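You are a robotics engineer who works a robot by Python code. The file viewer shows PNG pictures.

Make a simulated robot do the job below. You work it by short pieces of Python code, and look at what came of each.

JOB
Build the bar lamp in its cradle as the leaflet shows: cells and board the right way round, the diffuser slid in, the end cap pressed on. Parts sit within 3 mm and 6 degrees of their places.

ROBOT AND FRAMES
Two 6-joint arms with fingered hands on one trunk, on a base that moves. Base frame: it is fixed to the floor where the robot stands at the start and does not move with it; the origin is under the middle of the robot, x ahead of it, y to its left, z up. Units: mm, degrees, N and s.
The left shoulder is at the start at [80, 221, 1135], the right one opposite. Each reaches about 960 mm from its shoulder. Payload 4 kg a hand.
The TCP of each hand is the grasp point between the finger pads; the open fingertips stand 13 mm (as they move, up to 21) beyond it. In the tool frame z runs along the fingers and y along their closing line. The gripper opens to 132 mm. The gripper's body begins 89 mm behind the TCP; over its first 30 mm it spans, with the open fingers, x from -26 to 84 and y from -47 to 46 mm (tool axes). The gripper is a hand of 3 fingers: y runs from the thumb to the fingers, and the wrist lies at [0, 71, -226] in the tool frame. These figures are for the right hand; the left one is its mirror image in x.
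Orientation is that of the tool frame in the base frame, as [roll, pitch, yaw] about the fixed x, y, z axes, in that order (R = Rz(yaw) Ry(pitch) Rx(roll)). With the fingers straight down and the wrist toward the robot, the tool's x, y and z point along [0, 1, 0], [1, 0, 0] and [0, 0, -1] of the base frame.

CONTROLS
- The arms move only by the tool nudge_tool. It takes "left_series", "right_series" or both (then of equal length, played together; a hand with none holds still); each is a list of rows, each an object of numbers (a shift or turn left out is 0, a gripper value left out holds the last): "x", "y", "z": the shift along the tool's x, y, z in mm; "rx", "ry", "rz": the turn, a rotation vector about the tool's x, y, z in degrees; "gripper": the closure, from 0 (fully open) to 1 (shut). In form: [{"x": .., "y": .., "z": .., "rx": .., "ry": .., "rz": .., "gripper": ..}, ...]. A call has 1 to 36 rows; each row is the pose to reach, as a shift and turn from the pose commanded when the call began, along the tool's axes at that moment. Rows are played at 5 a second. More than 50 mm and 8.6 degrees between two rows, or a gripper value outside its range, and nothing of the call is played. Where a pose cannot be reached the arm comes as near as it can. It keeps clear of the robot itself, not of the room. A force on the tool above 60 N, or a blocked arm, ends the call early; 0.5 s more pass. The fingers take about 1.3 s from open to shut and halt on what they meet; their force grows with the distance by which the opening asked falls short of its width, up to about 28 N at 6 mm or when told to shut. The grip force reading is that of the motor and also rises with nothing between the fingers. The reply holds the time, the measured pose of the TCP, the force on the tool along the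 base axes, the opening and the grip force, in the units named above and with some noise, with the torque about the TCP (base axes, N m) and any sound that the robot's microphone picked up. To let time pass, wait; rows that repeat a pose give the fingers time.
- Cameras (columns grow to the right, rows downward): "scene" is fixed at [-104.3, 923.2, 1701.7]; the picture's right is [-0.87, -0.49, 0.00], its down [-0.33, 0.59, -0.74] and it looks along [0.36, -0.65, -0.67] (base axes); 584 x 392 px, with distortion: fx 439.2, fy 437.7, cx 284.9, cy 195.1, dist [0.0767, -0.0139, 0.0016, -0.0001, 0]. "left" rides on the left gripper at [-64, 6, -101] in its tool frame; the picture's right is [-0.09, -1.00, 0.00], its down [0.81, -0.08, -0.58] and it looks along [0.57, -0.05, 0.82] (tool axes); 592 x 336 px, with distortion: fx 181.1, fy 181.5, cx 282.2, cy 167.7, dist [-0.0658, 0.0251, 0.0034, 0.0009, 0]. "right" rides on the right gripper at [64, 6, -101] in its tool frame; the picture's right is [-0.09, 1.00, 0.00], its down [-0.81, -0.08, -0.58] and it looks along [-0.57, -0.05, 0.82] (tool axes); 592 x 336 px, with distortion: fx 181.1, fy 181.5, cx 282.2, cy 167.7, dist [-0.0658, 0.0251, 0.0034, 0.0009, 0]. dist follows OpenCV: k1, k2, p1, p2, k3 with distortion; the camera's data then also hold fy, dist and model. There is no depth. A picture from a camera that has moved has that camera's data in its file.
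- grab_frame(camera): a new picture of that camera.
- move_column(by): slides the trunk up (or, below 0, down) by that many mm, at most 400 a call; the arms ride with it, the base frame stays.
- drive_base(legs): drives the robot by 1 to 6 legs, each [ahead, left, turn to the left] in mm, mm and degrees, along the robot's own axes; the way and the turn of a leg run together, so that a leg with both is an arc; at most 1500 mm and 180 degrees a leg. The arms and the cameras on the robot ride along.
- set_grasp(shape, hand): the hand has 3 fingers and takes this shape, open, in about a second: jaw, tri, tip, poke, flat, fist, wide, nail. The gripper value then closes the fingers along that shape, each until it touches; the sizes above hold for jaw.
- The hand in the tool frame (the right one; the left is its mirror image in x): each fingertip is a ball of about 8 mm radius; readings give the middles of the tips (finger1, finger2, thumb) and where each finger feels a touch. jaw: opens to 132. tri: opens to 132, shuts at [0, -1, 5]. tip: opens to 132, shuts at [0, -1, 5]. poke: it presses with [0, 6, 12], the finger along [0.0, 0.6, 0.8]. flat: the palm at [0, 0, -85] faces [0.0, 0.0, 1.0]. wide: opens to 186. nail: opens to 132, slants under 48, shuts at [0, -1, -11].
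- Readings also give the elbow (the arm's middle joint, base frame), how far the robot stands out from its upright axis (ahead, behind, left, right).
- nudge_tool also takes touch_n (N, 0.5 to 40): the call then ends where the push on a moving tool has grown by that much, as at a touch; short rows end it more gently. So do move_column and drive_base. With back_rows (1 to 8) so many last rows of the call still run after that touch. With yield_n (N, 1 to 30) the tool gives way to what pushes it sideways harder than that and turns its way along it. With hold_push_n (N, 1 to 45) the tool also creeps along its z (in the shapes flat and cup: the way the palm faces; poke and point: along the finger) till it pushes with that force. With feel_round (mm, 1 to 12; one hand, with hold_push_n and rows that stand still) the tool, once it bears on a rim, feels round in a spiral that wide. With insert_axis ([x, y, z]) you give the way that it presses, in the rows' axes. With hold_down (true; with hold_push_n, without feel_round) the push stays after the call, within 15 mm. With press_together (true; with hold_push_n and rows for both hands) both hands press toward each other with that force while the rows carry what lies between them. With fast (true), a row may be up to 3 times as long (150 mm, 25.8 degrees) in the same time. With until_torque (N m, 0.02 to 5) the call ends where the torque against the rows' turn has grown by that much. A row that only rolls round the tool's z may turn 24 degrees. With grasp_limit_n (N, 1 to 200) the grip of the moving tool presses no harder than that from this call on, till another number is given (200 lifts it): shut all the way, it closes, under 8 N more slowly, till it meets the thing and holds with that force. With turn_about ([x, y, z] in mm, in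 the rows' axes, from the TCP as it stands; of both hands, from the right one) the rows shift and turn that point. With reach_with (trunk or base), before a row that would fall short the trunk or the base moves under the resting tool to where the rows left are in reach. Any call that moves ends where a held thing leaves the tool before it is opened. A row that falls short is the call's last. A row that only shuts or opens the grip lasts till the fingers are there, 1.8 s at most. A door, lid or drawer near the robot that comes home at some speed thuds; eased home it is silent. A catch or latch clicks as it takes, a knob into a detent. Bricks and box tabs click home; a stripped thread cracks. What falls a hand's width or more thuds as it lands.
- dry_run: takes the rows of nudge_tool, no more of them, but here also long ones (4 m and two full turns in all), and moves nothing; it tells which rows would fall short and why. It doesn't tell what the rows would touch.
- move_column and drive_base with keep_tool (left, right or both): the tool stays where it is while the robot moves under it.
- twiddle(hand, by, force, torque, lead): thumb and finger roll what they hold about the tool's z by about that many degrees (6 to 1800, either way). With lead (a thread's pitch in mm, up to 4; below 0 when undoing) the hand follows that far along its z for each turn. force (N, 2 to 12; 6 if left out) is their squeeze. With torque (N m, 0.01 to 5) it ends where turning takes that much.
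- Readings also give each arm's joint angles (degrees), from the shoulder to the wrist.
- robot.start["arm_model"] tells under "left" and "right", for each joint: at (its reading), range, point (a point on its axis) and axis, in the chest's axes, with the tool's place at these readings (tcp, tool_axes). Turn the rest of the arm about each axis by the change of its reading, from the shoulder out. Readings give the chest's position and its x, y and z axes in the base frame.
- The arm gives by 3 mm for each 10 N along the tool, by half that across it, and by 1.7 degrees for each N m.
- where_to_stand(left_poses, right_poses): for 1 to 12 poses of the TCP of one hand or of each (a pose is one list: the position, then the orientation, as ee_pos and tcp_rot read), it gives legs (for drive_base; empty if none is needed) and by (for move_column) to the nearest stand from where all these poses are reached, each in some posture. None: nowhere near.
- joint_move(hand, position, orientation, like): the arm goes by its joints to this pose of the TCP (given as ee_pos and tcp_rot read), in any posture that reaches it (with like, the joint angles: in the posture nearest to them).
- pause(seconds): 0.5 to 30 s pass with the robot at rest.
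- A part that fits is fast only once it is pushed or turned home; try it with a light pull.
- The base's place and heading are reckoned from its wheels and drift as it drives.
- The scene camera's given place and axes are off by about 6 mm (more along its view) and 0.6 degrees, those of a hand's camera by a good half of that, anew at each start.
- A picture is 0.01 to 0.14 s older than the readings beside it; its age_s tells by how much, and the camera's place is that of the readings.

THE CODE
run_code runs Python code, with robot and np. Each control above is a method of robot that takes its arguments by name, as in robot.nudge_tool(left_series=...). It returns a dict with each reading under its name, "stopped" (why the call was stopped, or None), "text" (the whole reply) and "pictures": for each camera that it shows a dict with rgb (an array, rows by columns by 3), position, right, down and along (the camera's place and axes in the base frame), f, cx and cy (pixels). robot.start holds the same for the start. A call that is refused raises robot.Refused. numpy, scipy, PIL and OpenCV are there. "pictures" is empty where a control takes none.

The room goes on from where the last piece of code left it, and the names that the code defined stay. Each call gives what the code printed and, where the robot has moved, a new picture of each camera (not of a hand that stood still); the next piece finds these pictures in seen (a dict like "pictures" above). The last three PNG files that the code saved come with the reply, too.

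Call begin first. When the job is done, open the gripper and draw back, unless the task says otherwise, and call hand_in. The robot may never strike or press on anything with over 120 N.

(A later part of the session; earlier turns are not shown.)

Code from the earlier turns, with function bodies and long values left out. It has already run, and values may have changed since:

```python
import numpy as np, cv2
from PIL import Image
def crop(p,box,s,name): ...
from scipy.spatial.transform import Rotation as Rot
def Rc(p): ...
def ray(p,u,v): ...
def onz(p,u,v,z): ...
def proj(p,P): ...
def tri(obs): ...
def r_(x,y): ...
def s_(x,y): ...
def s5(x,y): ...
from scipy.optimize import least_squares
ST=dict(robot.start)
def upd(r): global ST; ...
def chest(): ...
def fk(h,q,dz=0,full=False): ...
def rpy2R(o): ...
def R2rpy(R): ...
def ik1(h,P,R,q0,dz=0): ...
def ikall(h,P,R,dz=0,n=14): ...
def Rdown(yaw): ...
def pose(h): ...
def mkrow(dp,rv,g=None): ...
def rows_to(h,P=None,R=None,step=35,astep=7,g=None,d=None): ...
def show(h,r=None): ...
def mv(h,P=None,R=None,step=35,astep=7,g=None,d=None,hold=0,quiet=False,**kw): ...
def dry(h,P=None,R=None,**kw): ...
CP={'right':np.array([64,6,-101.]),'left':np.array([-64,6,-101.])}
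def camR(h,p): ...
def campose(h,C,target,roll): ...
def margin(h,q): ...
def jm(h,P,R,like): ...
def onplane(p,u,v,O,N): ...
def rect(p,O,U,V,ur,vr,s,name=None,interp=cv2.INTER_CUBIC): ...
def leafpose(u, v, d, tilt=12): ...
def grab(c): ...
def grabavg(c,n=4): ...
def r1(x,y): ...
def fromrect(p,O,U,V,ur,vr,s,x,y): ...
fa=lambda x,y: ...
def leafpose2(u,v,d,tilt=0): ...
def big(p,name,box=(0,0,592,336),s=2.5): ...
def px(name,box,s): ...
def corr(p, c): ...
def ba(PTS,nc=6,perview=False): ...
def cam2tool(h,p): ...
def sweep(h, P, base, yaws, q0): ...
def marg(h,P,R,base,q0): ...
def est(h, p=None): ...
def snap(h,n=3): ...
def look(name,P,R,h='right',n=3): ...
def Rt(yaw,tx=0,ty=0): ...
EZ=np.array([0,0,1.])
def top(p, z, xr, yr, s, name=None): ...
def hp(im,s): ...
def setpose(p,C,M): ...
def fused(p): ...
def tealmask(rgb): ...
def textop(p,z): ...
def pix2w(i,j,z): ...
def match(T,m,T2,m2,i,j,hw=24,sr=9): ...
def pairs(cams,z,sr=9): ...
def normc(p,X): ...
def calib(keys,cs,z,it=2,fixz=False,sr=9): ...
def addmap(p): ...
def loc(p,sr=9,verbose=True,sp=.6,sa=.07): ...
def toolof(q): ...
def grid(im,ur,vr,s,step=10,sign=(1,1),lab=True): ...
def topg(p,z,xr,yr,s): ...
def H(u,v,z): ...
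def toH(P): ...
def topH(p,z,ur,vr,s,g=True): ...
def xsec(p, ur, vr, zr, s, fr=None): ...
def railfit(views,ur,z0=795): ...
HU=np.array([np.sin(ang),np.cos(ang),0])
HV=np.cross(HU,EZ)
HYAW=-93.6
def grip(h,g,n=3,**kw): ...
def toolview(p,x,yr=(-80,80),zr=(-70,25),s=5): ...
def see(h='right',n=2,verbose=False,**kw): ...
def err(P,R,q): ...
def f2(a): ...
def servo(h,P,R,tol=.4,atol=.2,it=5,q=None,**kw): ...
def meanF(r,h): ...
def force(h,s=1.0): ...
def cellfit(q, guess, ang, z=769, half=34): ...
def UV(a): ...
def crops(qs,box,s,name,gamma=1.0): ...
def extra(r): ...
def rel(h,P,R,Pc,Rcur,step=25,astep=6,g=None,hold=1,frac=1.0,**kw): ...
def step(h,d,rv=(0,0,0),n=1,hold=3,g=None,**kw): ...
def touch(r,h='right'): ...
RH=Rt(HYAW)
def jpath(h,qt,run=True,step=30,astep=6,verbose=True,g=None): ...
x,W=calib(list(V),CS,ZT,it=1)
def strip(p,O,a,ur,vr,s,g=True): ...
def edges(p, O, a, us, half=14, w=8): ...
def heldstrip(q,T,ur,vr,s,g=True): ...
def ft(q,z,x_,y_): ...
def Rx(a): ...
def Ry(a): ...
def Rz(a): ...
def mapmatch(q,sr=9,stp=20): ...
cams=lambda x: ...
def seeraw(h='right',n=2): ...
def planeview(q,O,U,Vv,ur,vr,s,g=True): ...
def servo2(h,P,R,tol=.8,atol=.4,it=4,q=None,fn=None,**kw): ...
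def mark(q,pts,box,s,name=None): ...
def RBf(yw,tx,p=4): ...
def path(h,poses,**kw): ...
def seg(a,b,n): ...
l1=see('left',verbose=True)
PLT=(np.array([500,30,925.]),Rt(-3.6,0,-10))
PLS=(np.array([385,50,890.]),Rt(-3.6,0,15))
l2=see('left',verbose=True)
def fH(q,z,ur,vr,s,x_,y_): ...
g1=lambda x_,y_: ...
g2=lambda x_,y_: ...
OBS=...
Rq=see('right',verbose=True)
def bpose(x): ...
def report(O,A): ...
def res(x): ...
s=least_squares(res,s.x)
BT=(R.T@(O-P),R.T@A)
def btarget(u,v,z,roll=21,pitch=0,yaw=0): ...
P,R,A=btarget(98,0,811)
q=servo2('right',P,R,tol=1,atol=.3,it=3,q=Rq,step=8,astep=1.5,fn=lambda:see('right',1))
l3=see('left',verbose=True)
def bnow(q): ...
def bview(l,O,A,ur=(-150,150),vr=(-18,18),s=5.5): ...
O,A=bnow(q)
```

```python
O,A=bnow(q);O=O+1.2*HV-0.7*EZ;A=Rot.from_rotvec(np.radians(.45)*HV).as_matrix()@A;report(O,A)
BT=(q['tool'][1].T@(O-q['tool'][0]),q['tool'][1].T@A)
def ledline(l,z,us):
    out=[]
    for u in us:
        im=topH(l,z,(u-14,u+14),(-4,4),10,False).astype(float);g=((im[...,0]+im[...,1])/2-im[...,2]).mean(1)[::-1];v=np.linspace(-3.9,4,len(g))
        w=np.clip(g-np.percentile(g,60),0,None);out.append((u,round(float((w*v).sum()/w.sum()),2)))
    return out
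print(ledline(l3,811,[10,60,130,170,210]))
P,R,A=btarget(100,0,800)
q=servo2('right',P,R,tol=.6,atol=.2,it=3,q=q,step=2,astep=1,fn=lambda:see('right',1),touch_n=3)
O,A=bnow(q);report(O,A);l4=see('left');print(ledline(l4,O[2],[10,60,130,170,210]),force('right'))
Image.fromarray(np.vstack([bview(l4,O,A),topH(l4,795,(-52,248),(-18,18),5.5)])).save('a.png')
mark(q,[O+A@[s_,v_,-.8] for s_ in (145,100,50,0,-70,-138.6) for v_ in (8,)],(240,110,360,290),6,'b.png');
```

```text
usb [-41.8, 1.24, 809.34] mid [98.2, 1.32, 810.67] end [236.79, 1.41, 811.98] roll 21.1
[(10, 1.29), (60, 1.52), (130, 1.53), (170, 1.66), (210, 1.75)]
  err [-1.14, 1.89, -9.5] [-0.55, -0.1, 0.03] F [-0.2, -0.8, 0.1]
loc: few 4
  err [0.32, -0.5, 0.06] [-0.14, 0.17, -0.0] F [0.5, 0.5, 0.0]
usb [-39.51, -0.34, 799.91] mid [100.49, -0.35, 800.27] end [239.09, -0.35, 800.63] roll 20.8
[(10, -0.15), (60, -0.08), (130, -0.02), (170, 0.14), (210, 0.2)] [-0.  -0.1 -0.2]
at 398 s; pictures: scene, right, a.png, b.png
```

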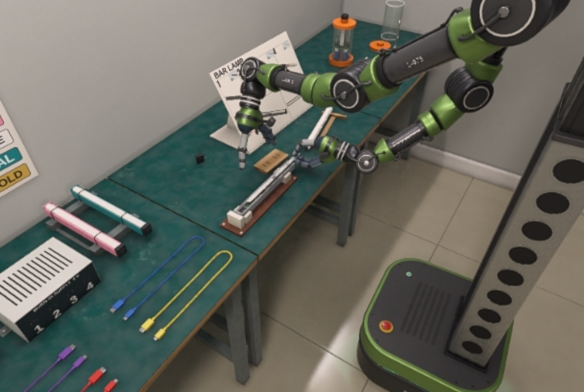

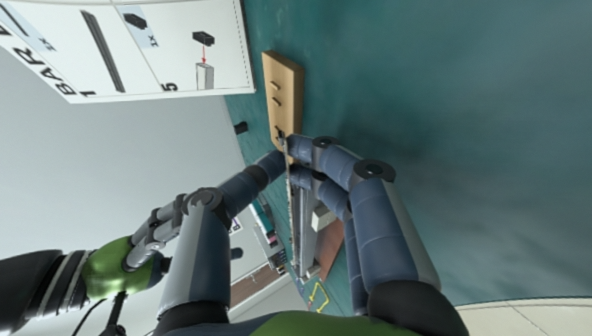

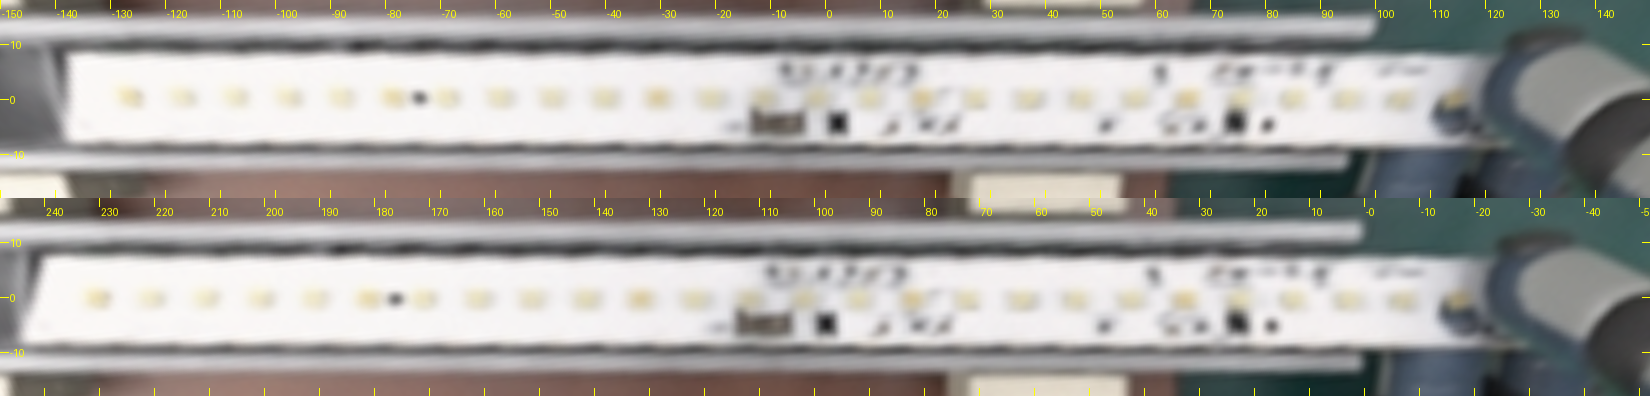

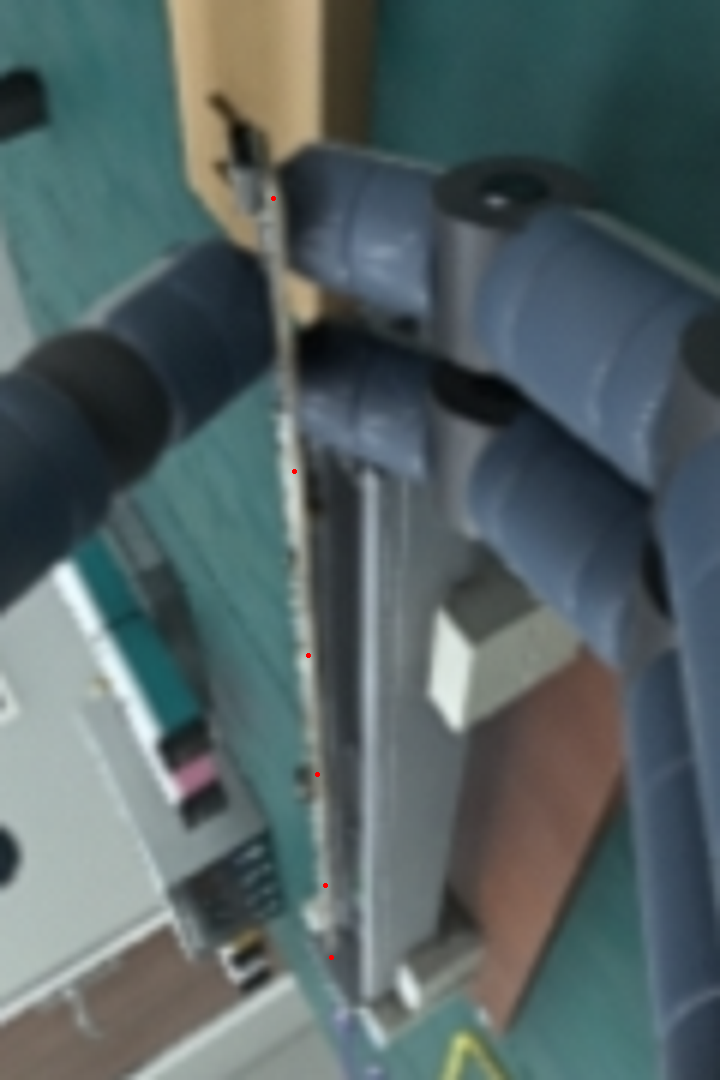

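```python
for z in (796,793,790.7):
    P,R,A=btarget(100.3,-0.1,z)
    r=rel('right',P,q['tool'][1],*q['tool'],step=1,touch_n=3,hold=3);q=see('right',1);O,A=bnow(q);report(O,A)
    l4=see('left',1);print(ledline(l4,O[2],[10,60,130,170,210]),meanF(r,'right'),ST['right_ft_torque'],touch(r))
    if r['stopped']: break
Image.fromarray(np.vstack([bview(l4,O,A),topH(l4,795,(-52,248),(-18,18),5.5)])).save('a.png')
mark(q,[O+A@[s_,v_,-.8] for s_ in (145,100,50,0,-70,-138.6) for v_ in (8,)],(240,110,360,290),6,'b.png');
```

```text
loc: few 2
usb [-40.22, 0.17, 796.13] mid [99.78, 0.5, 796.38] end [238.38, 0.82, 796.63] roll 20.8
[(10, 0.39), (60, 0.35), (130, 0.33), (170, 0.31), (210, 0.26)] [-0.1 -0.2 -0.3] [-0.01, -0.01, 0.02] ['right_touch: [[11.1, 2.1, 2.4], [-12.0, 2.5, 4.4], [-0.1, -0.4, 2.7]]']
loc: few 1
usb [-39.67, -0.62, 792.92] mid [100.33, -0.56, 793.22] end [238.92, -0.5, 793.51] roll 20.8
[(10, -0.86), (60, -1.1), (130, -1.38), (170, -1.65), (210, -1.71)] [-0.1 -0.  -0.1] [0.01, -0.01, -0.01] ['right_touch: [[10.8, 1.8, 2.6], [-12.8, 2.2, 3.1], [-0.1, 0.8, 3.7]]']
loc: few 1
usb [-39.99, 1.54, 790.02] mid [100.01, 1.56, 790.47] end [238.61, 1.58, 790.91] roll 20.8
[(10, -0.13), (60, -1.83), (130, -3.04), (170, 2.03), (210, 2.99)] [-0.2  0.2  0.6] [0.01, -0.02, 0.02] ['right_touch: [[11.8, 2.8, 3.5], [-11.2, 0.9, 3.0], [0.1, 0.1, 2.6]]']
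at 403 s; pictures: scene, right, a.png, b.png
```

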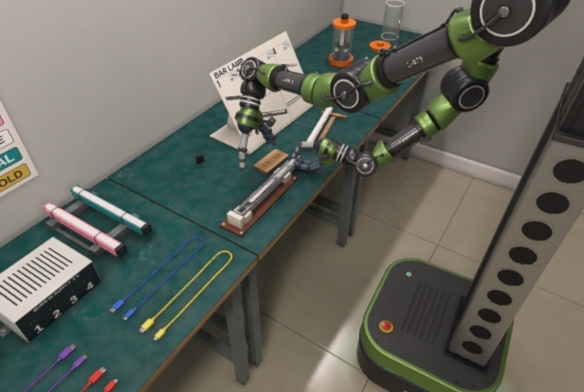

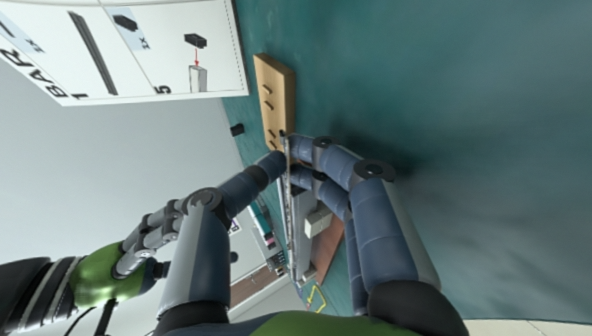

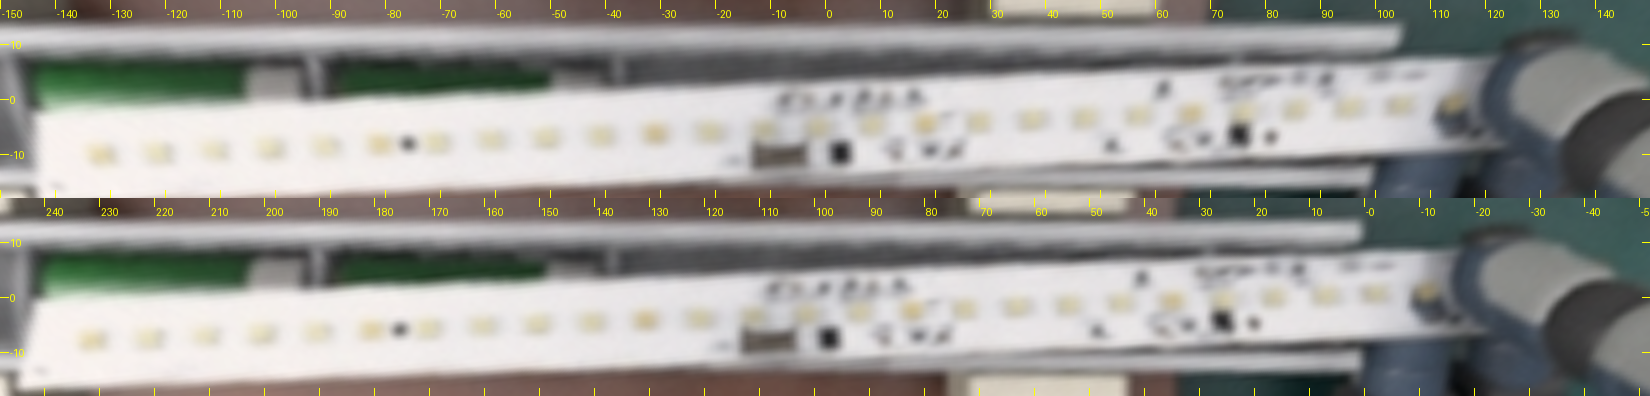

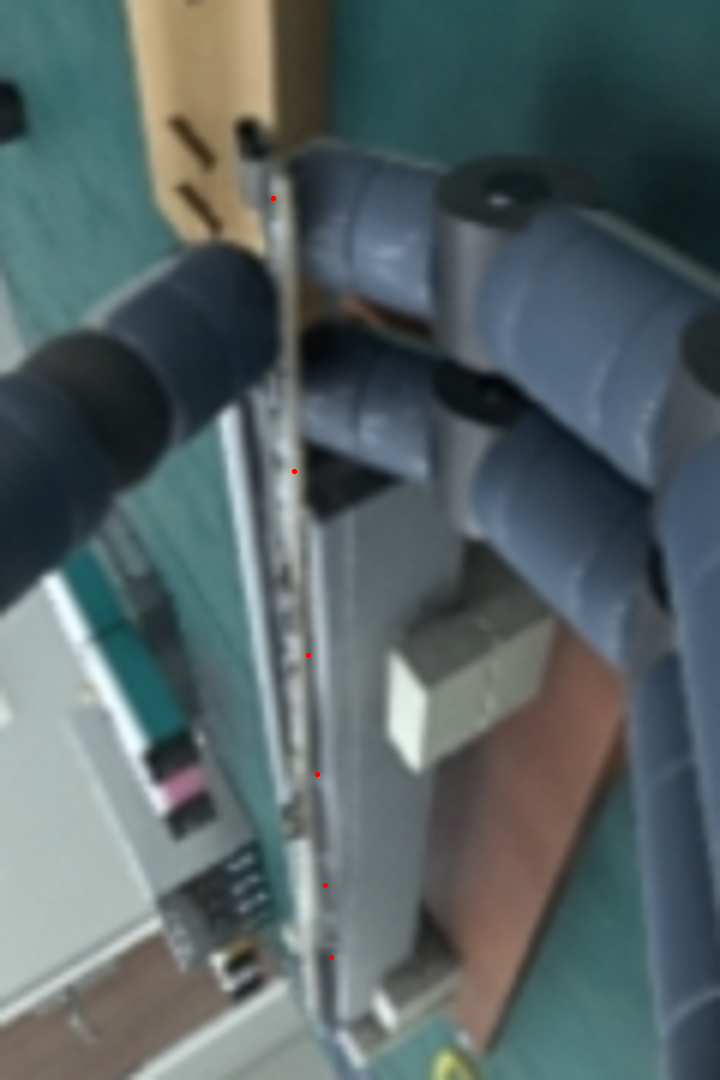

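```python
step('right',[0,0,7]-1.2*HV,n=3,hold=1)
BO0=np.array([416.0,-360,765.6])+0.4*UV(-8.0)[1];U0,V0=UV(-8.1)
TS=np.arange(-134,112,.5);TV=np.arange(-6,6.1,.5)
def sample(q,O,ex,ey):
    G=O+TS[None,:,None]*ex+TV[:,None,None]*ey
    uv=proj(q,G.reshape(-1,3)).reshape(len(TV),len(TS),2).astype(np.float32)
    return cv2.remap(q['rgb'].astype(np.float32),uv[...,0],uv[...,1],cv2.INTER_CUBIC)
def feat(im,sg=1.5):
    L=np.log(im+20);f=np.stack([L.mean(2),3*((L[...,0]+L[...,1])/2-L[...,2])],2)
    return cv2.GaussianBlur(f,(0,0),sg)-cv2.GaussianBlur(f,(0,0),sigmaX=14,sigmaY=3)
TIM=np.mean([sample(W[k],BO0,U0,V0) for k in ('s1',)],0)
def fitboard(l,O,A,roll_w=1.0,smax=105):
    m=(TS<smax)
    def ps(x):
        Rr=Rot.from_rotvec(np.radians(x[3])*EZ+np.radians(x[4])*HV+np.radians(x[5]*5)*HU).as_matrix()
        return O+x[0]*HU+x[1]*HV+x[2]*EZ,Rr@A
    x=np.zeros(6)
    for sg in (4,2.5,1.5):
        FT=feat(TIM,sg)[:,m]
        def res(x):
            o,a=ps(x);F=feat(sample(l,o,a[:,0],a[:,1]),sg)[:,m]
            return np.r_[(F-FT).ravel()[::3]/.03,x[5]*roll_w*10,x[:3]*.5]
        x=least_squares(res,x,diff_step=None,x_scale=1,loss='soft_l1',jac=lambda x:np.array([(res(x+d)-res(x-d))/.3 for d in np.eye(6)*.15]).T,max_nfev=15).x
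    return ps(x)
q=see('right',1);O,A=bnow(q);l5=see('left')
piv=O+A@[125,0,0];Rr=Rot.from_rotvec(np.radians(2.0)*EZ+np.radians(2.0)*HV).as_matrix();O1=piv+Rr@(O-piv);A1=Rr@A;report(O1,A1)
O2,A2=fitboard(l5,O1,A1);report(O2,A2)
Image.fromarray(np.vstack([bview(l5,O1,A1),bview(l5,O2,A2),planeview(W['s1'],BO0,U0,-V0,(-150,150),(-18,18),5.5)])).save('a.png')
mark(q,[O2+A2@[s_,v_,-.8] for s_ in (145,100,50,0,-70,-138.6) for v_ in (8,)],(240,110,360,290),6,'b.png');
```

```text
loc: few 2
usb [-39.2, 0.02, 797.31] mid [100.63, -4.54, 802.45] end [239.06, -9.06, 807.55] roll 20.8
usb [-40.53, 0.17, 798.02] mid [99.46, -0.89, 799.55] end [238.05, -1.93, 801.07] roll 14.7
at 404 s; pictures: scene, right, a.png, b.png
```

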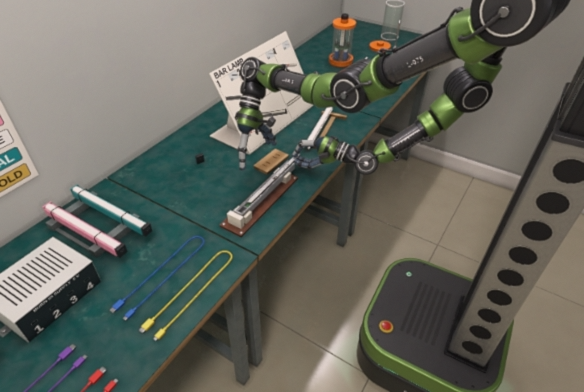

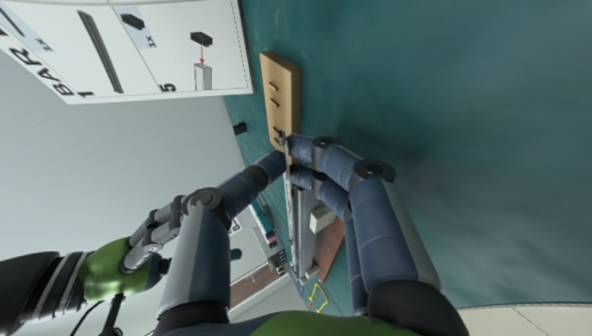

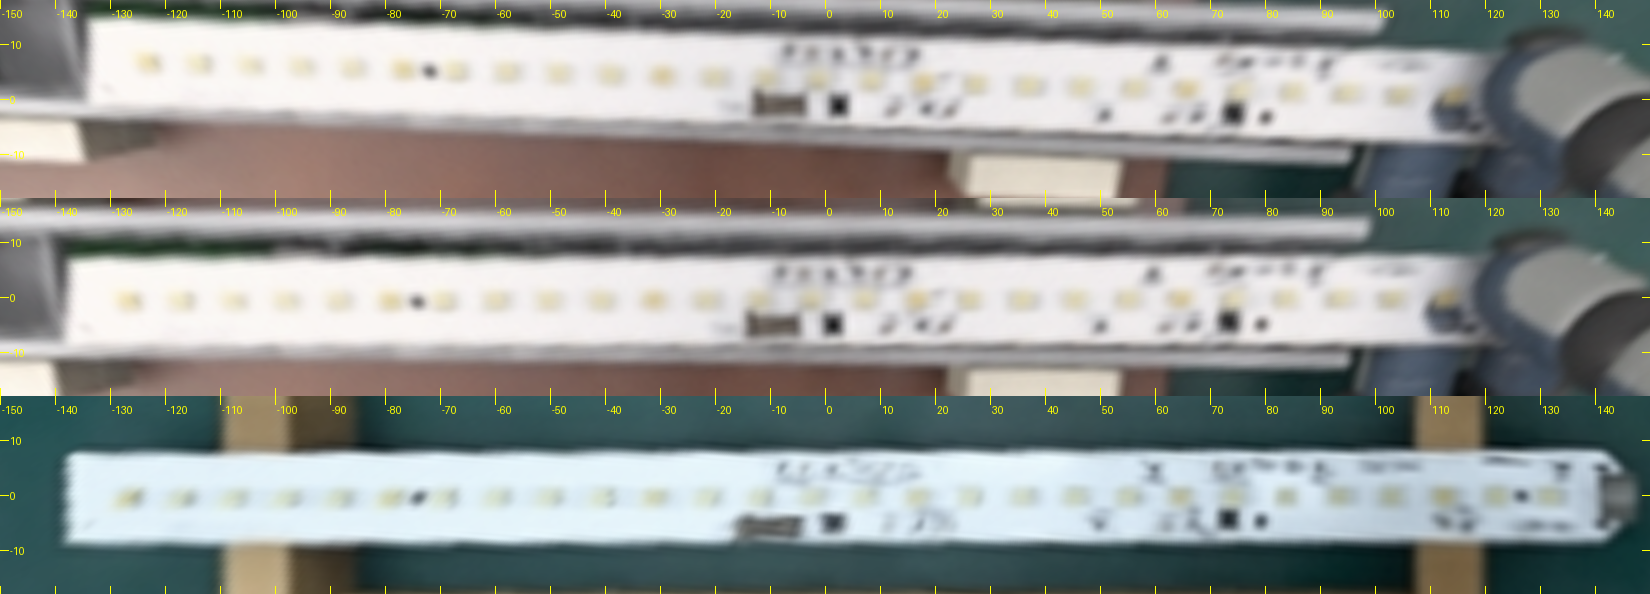

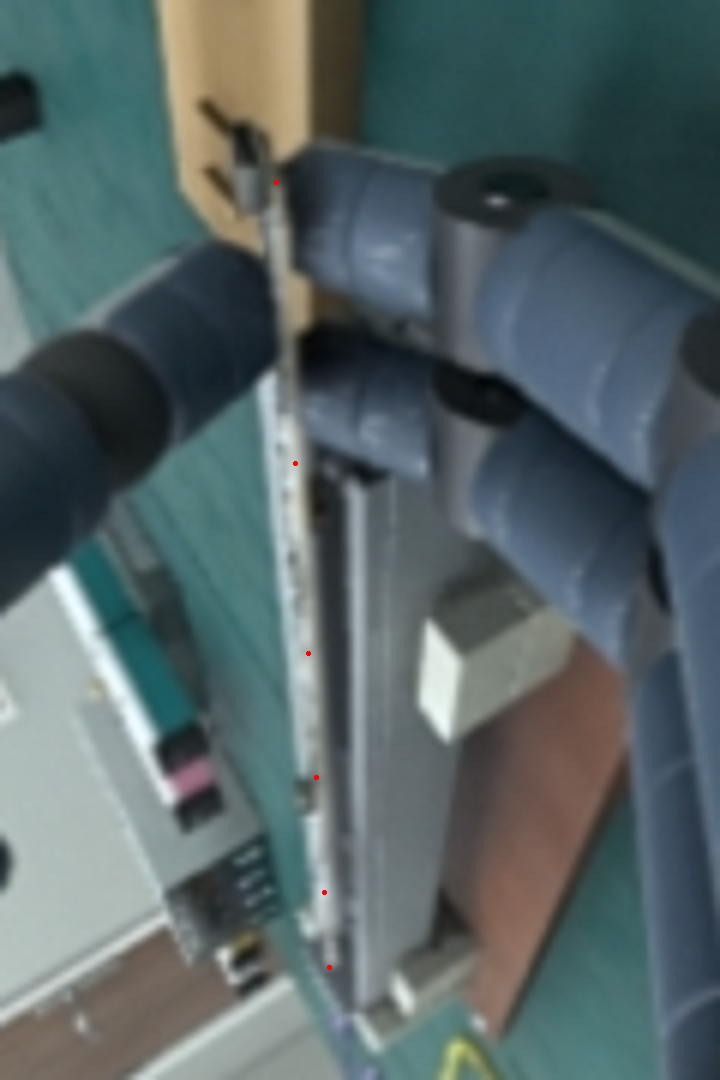

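```python
def setroll(A,roll):
    cur=np.degrees(np.arcsin(A[2,1]));return Rot.from_rotvec(np.radians(roll-cur)*(-A[:,0])).as_matrix()@A
A2=setroll(A2,21.5);report(O2,A2)
BT=(q['tool'][1].T@(O2-q['tool'][0]),q['tool'][1].T@A2)
def bstep(u,v,z,pitch=0,yaw=0,cur=None):
    global q,l5,Ob,Ab
    # move so that the board, as last measured, goes to the target
    A=np.array([-HU,-HV,EZ]).T
    A=Rot.from_rotvec(np.radians(yaw)*EZ).as_matrix()@Rot.from_rotvec(np.radians(pitch)*HV).as_matrix()@Rot.from_rotvec(np.radians(21.5)*HU).as_matrix()@A
    dR=A@Ab.T;P0,R0_=q['tool'];P=H(u,v,z)+dR@(P0-Ob)
    r=rel('right',P,dR@R0_,P0,R0_,step=1,touch_n=3,hold=3);q=seeraw('right',1);l5=see('left')
    o,a=bnow(q);Ob,Ab=fitboard(l5,o,setroll(a,21.5),roll_w=30);Ab=setroll(Ab,21.5)
    print('model',end=' ');report(o,a);print('seen ',end=' ');report(Ob,Ab);print(meanF(r,'right'),ledline(l5,Ob[2],[10,130,210]))
Ob,Ab=O2,A2
bstep(100,-0.5,797)
bstep(100,-0.7,794)
Image.fromarray(np.vstack([bview(l5,Ob,Ab),topH(l5,795,(-52,248),(-18,18),5.5)])).save('a.png')
```

```text
usb [-40.53, 0.17, 798.02] mid [99.46, -0.89, 799.55] end [238.05, -1.93, 801.07] roll 21.5
model usb [-40.91, -0.49, 797.86] mid [99.08, -1.93, 797.65] end [237.67, -3.35, 797.44] roll 21.7
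seen  usb [-40.0, -0.48, 796.85] mid [100.0, -1.37, 796.01] end [238.59, -2.26, 795.17] roll 21.5
[ 0.  -0.2 -0.3] [(10, -1.09), (130, -2.0), (210, -2.5)]
model usb [-40.51, -1.46, 794.15] mid [99.49, -1.58, 794.08] end [238.09, -1.69, 794.02] roll 21.8
seen  usb [-39.76, -1.34, 793.83] mid [100.23, -0.15, 792.68] end [238.82, 1.03, 791.55] roll 21.5
[-0.   0.1  0.1] [(10, -1.19), (130, -0.31), (210, 0.17)]
at 406 s; pictures: scene, right, a.png
```

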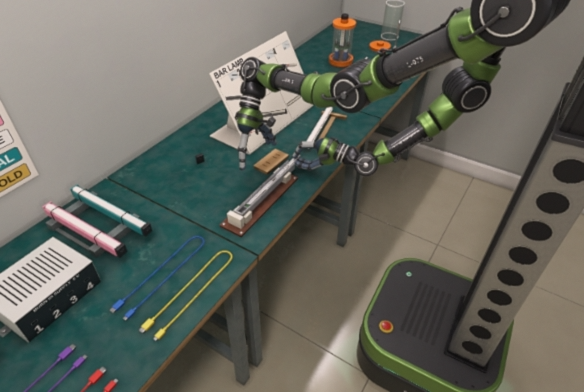

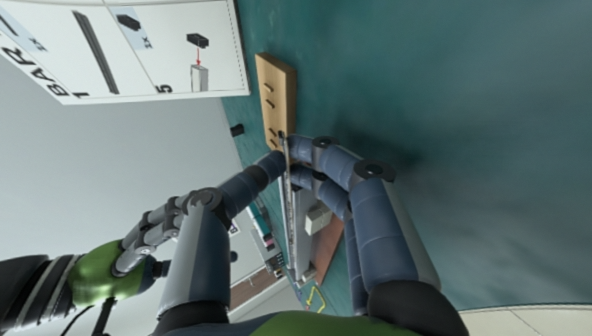

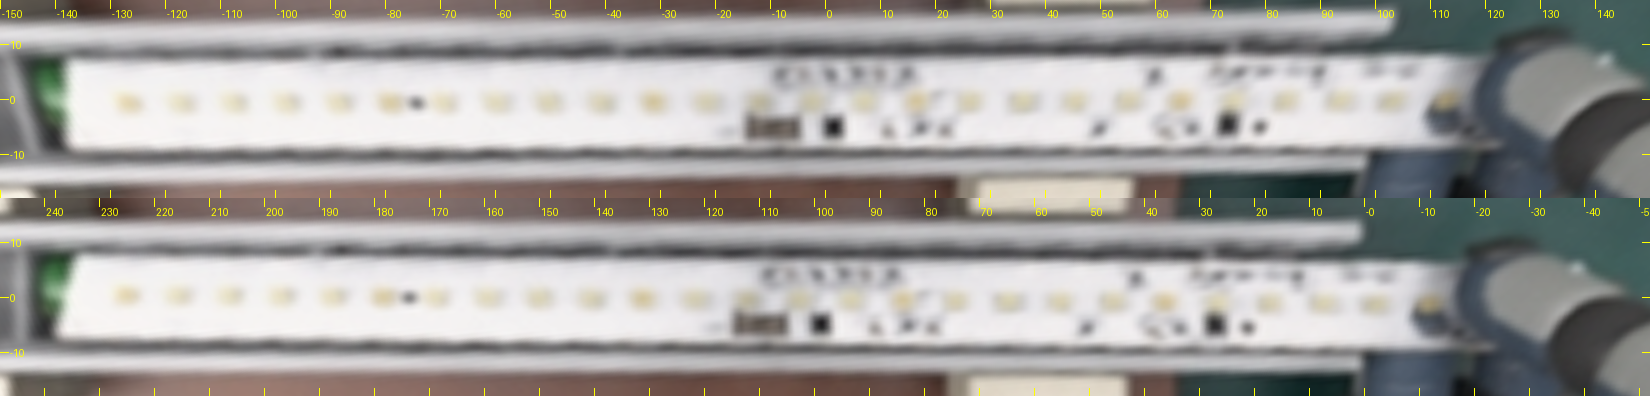

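```python
def bshift(dv,dz,du=0):
    global q,l5,Ob,Ab
    r=step('right',dv*HV+dz*EZ+du*HU,n=3,touch_n=3);q=seeraw('right',1);l5=see('left')
    Ob,Ab=fitboard(l5,Ob+dv*HV*.5+dz*EZ*.5+du*HU,Ab,roll_w=30);Ab=setroll(Ab,21.5)
    print('seen ',end=' ');report(Ob,Ab);print(meanF(r,'right'),ledline(l5,Ob[2],[10,130,210]))
bshift(0.9,-2.0)
Image.fromarray(np.vstack([bview(l5,Ob,Ab),topH(l5,795,(-52,248),(-18,18),5.5)])).save('a.png')
crop(q,(240,110,360,290),6,'b.png')
```

```text
seen  usb [-39.74, -0.46, 792.22] mid [100.24, -0.52, 794.19] end [238.83, -0.58, 796.15] roll 21.5
[-0.4 -0.   0.9] [(10, -0.66), (130, -0.96), (210, -1.19)]
at 408 s; pictures: scene, a.png, b.png
```

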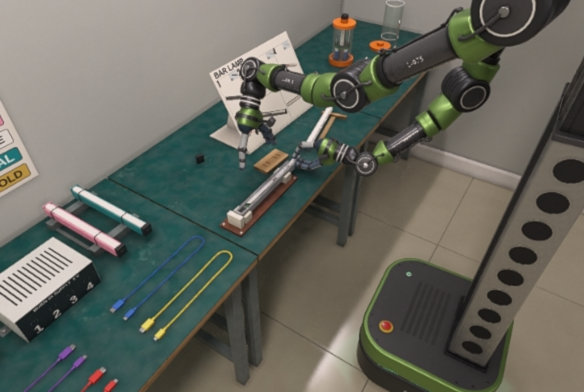

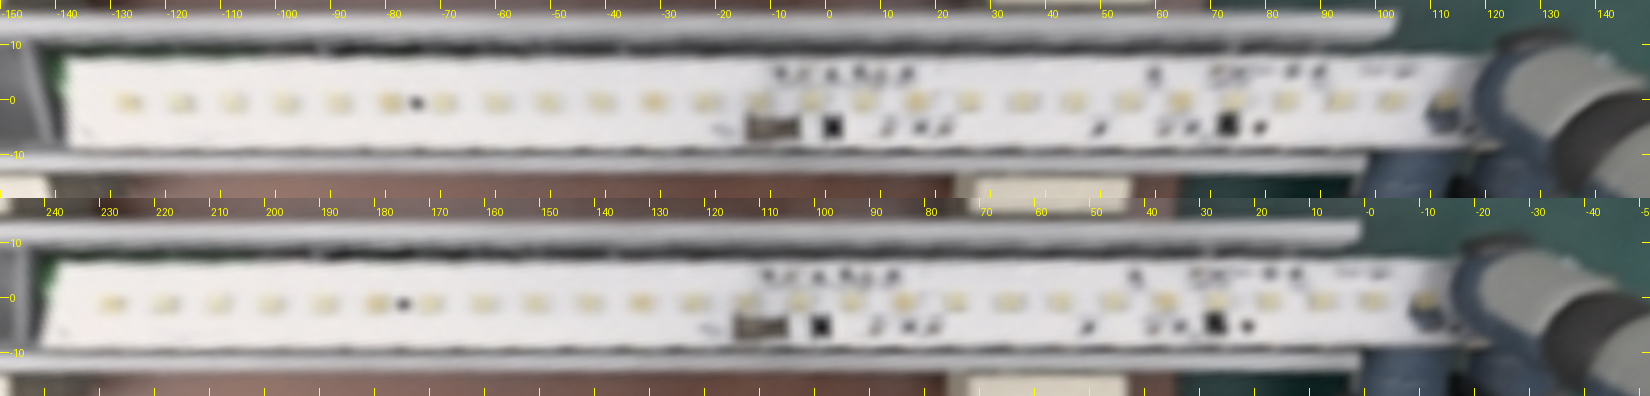

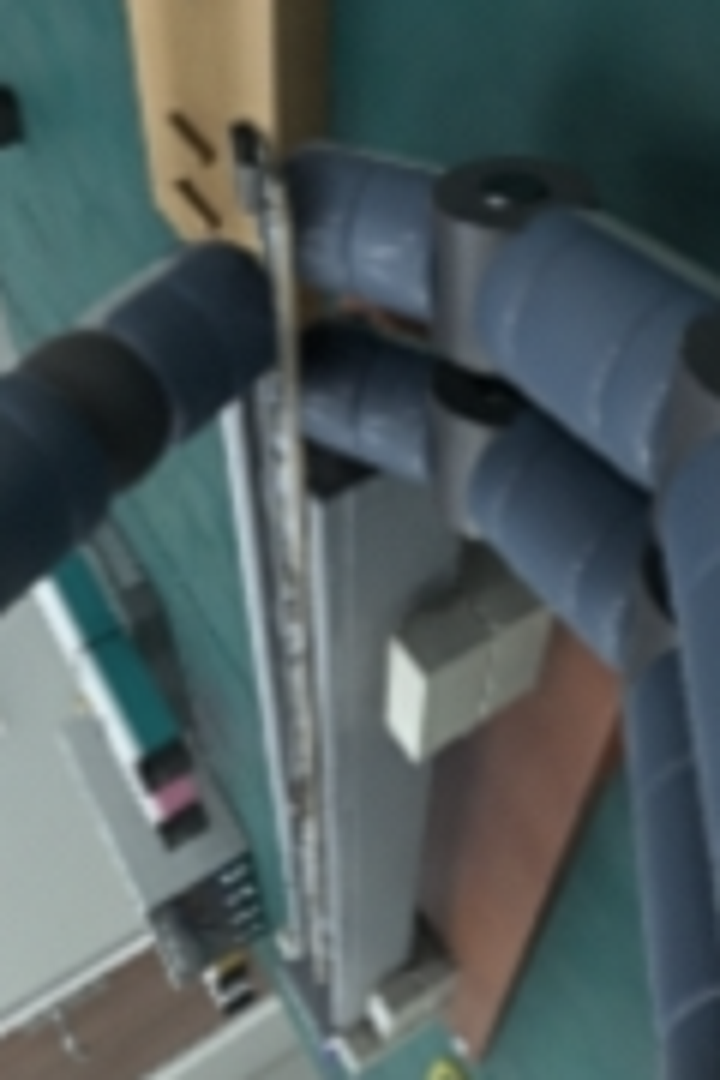

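```python
bshift(0.8,0,-2.5)
r=upd(robot.pause(seconds=1));print(touch(r),meanF(r,'right'),ST['right_fingertips'])
Image.fromarray(np.vstack([bview(l5,Ob,Ab),topH(l5,795,(-52,248),(-18,18),5.5)])).save('a.png')
crop(q,(250,120,340,200),12,'b.png')
```

```text
seen  usb [-42.89, -0.16, 791.77] mid [97.11, 0.83, 791.83] end [235.7, 1.8, 791.88] roll 21.5
[ 0.3  0.1 -0.1] [(10, -0.04), (130, 0.59), (210, 0.99)]
['right_touch: [[10.3, 1.0, 2.9], [-12.4, 0.7, 3.9], [-1.2, -0.7, 3.2]]'] [-0.4 -0.  -0.1] [[12.6, 6.8, 4.6], [-12.3, 6.4, 4.2], [-0.7, -7.4, 2.4]]
at 410 s; pictures: scene, right, a.png, b.png
```

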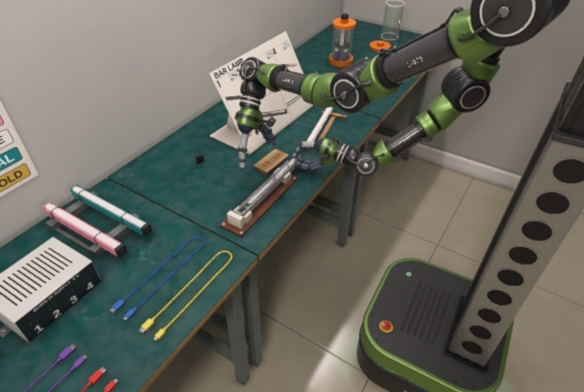

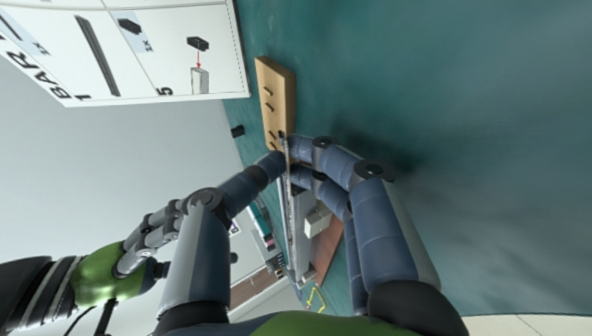

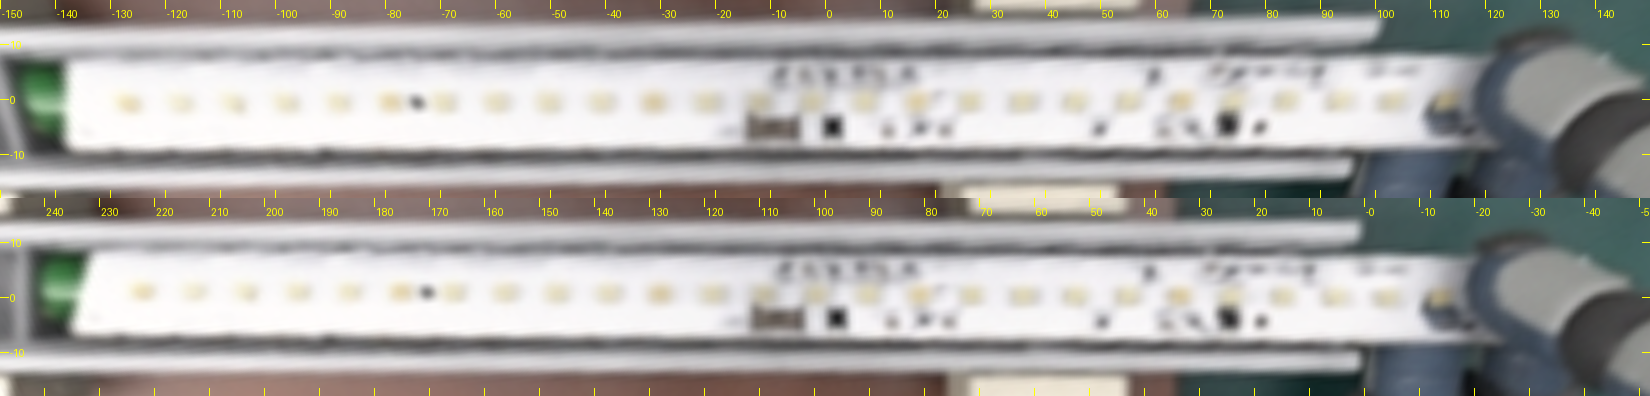

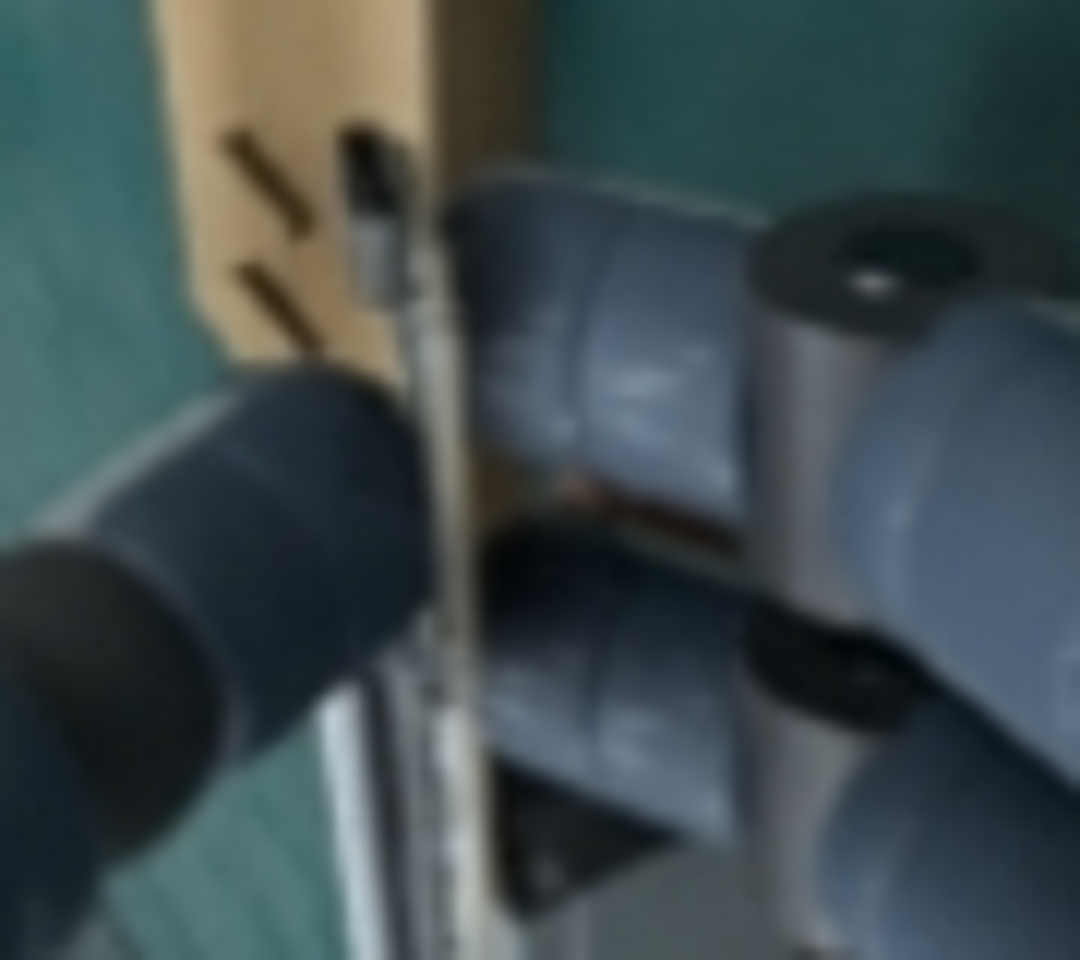

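```python
r=upd(robot.nudge_tool(right_series=[{'gripper':g} for g in (0.99,0.975,0.96,0.945,0.93,0.91,0.89,0.87,0.86,0.86,0.86)]));print(extra(r),touch(r),ST['right_opening'],meanF(r,'right'))
l6=see('left');q=seeraw()
Aflat=np.array([-HU,-HV,EZ]).T
Ob,Ab=fitboard(l6,H(97,0,788),Aflat,roll_w=.3);report(Ob,Ab);print(ledline(l6,Ob[2],[10,130,210]))
Image.fromarray(np.vstack([bview(l6,H(97,0,788),Aflat),topH(l6,795,(-52,248),(-18,18),5.5)])).save('a.png')
crop(q,(240,110,360,290),6,'b.png')
```

```text
[] [] 18.8 [-0.3  0.   0.1]
usb [-42.66, -0.37, 788.38] mid [97.34, 0.24, 788.92] end [235.93, 0.84, 789.46] roll -5.4
[(10, -0.36), (130, -0.04), (210, 0.16)]
at 413 s; pictures: scene, right, a.png, b.png
```

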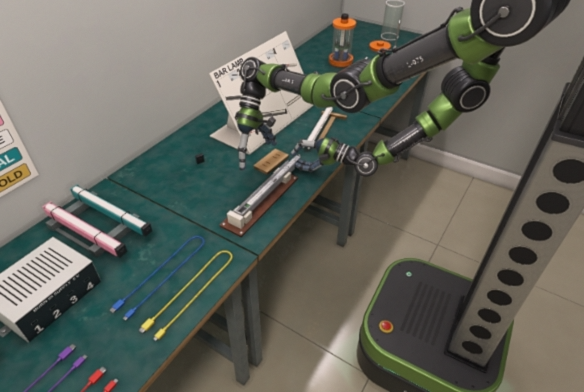

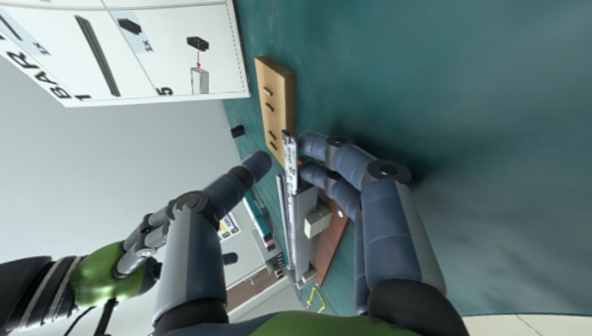

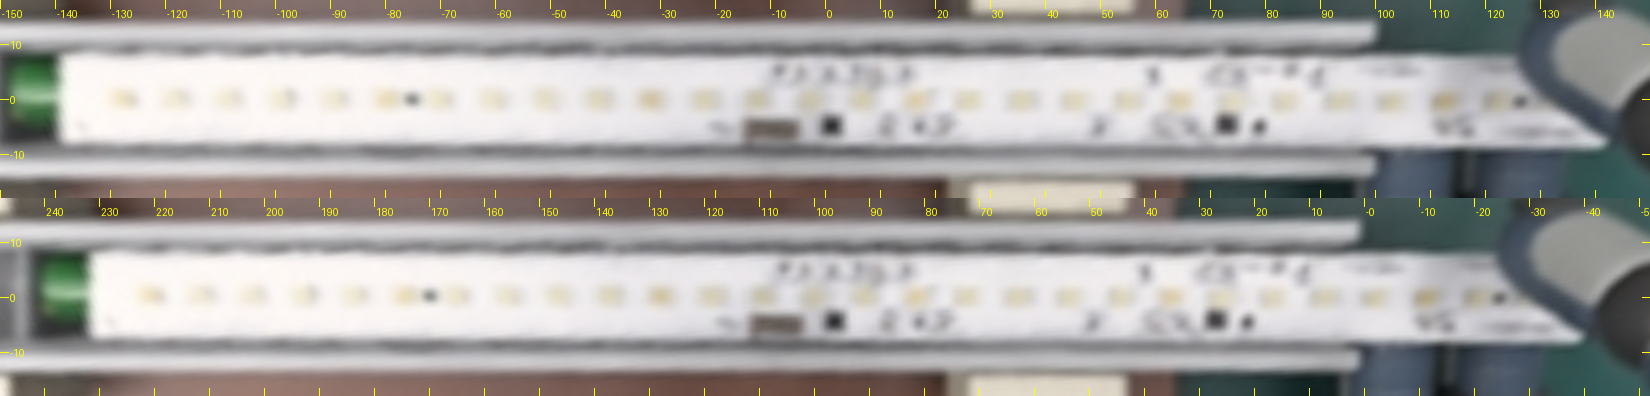

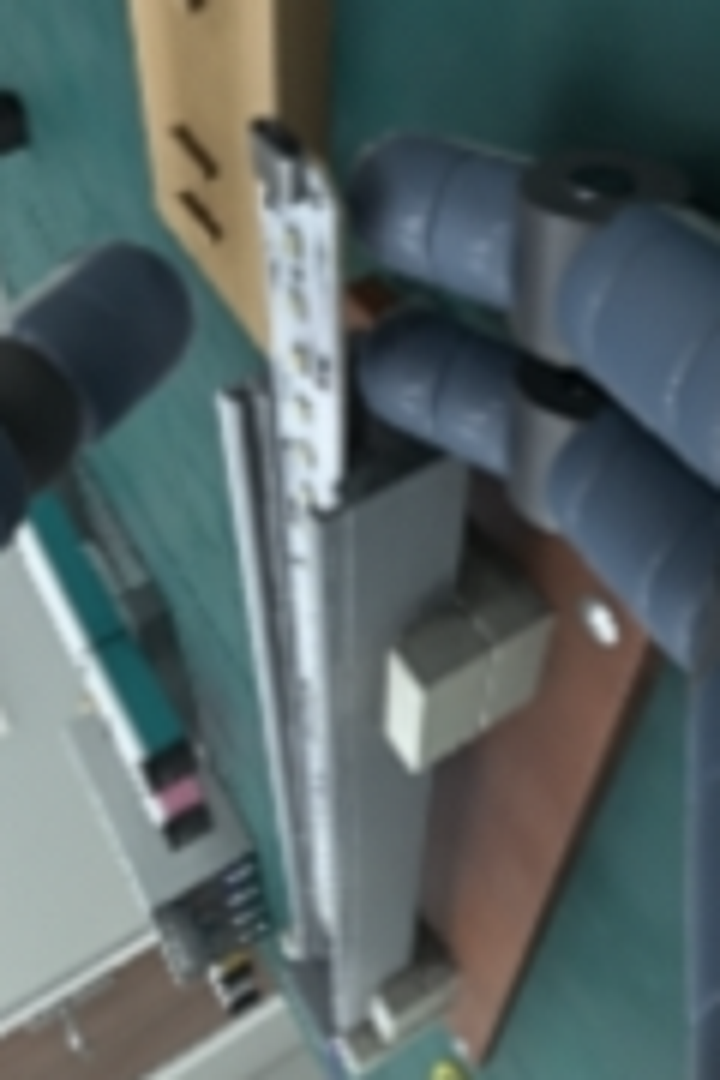

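```python
step('right',-HV*35-HU*3,n=5,hold=0,touch_n=3);step('right',[0,0,70]-HV*10,n=4,hold=0)
mv('left',[400,200,950],Rt(-20),quiet=True)
for ty,P in [(0,H(0,0,870)),(-35,H(10,0,850)),(-65,H(20,0,855))]:
    R=Rt(HYAW,0,ty);print(ty,toH(P+R@CP['right']),ikall('right',P,R,n=8))
show('right')
```

```text
0 [-64.  -6. 971.] [array([-32.2,  22.5,   0. ,  72.6, 155.1,  63.2,  40.8]), array([ -32.2,   22.5,    0. ,   72.6,  -24.9,  -63.2, -139.2])]
-35 [-100.4   -6.   896. ] [array([ -20.1,   13. ,    0. ,   76. ,   13.2,  -39.1, -149.6])]
-65 [-98.6  -6.  839.7] [array([ -12.4,   13. ,    0. ,   61.5, -101. ,   30. ,  -15.1]), array([-12.4,  13. ,   0. ,  61.5,  79. , -30. , 164.9])]
right pos [390.5, -106.5, 864.2] rot [-117.7, 4.3, -82.9] F [0.9, 1.1, -0.3] T [0.01, -0.03, -0.04] open 18.8 grip 0.0 q [-43.6, -4.7, 0.0, 74.9, -128.2, -49.0, -44.8]
at 419 s; pictures: scene, right, left
```

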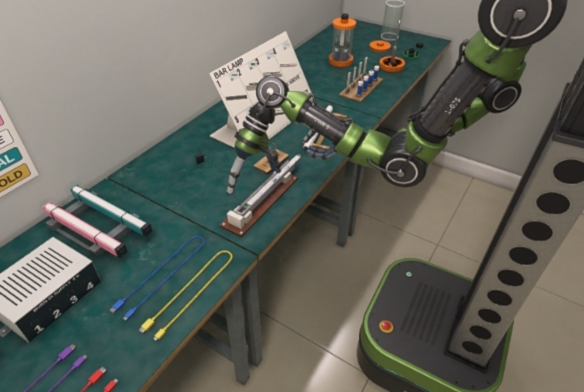

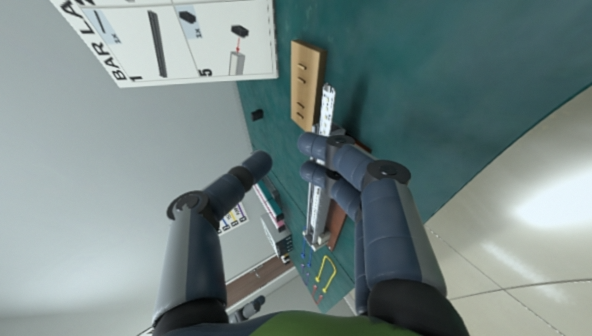

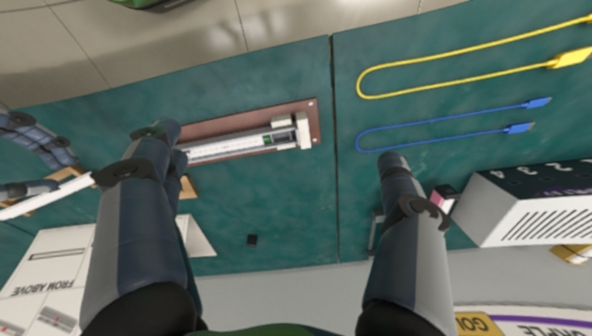

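```python
qt,e=ik1('right',H(-40,-20,880),RH,[-30,20,0,75,-25,-63,-139]);T=jpath('right',qt,run=False)
assert min(t[0][2] for t in T)>830
jpath('right',qt,verbose=False,g=0.6)
q=see(verbose=True)
Ob,Ab=fitboard(q,H(97,0,788),Aflat,roll_w=3);report(Ob,Ab)
Image.fromarray(np.vstack([topH(q,788,(-70,300),(-18,18),4.5),topH(q,790,(-70,40),(-18,18),15)[:,:1665][:, :1650].repeat(1,0) if False else topH(q,795,(-70,300),(-18,18),4.5)])).save('a.png')
crop(q,(220,40,370,200),7,'b.png')
```

```text
n 14 path [[389.0, -106.0, 866.0], [415.0, -138.0, 869.0], [430.0, -163.0, 865.0], [434.0, -177.0, 857.0], [432.0, -177.0, 851.0], [427.0, -164.0, 852.0], [422.0, -143.0, 862.0], [420.0, -121.0, 880.0]]
right pos [420.6, -122.1, 878.9] rot [179.7, 0.0, -93.8] F [0.1, -0.6, 0.1] T [0.0, 0.01, 0.01] open 52.5 grip 0.1 q [-29.7, 15.8, 0.0, 84.3, -22.5, -66.9, -143.7] 
loc n 139 med 0.19 dpos [0.29, -0.76, -0.01] drot [-0.01, 0.01, 0.03]
usb [-43.16, -0.5, 788.34] mid [96.83, 0.03, 788.75] end [235.43, 0.55, 789.16] roll -0.1
at 422 s; pictures: scene, right, a.png, b.png
```

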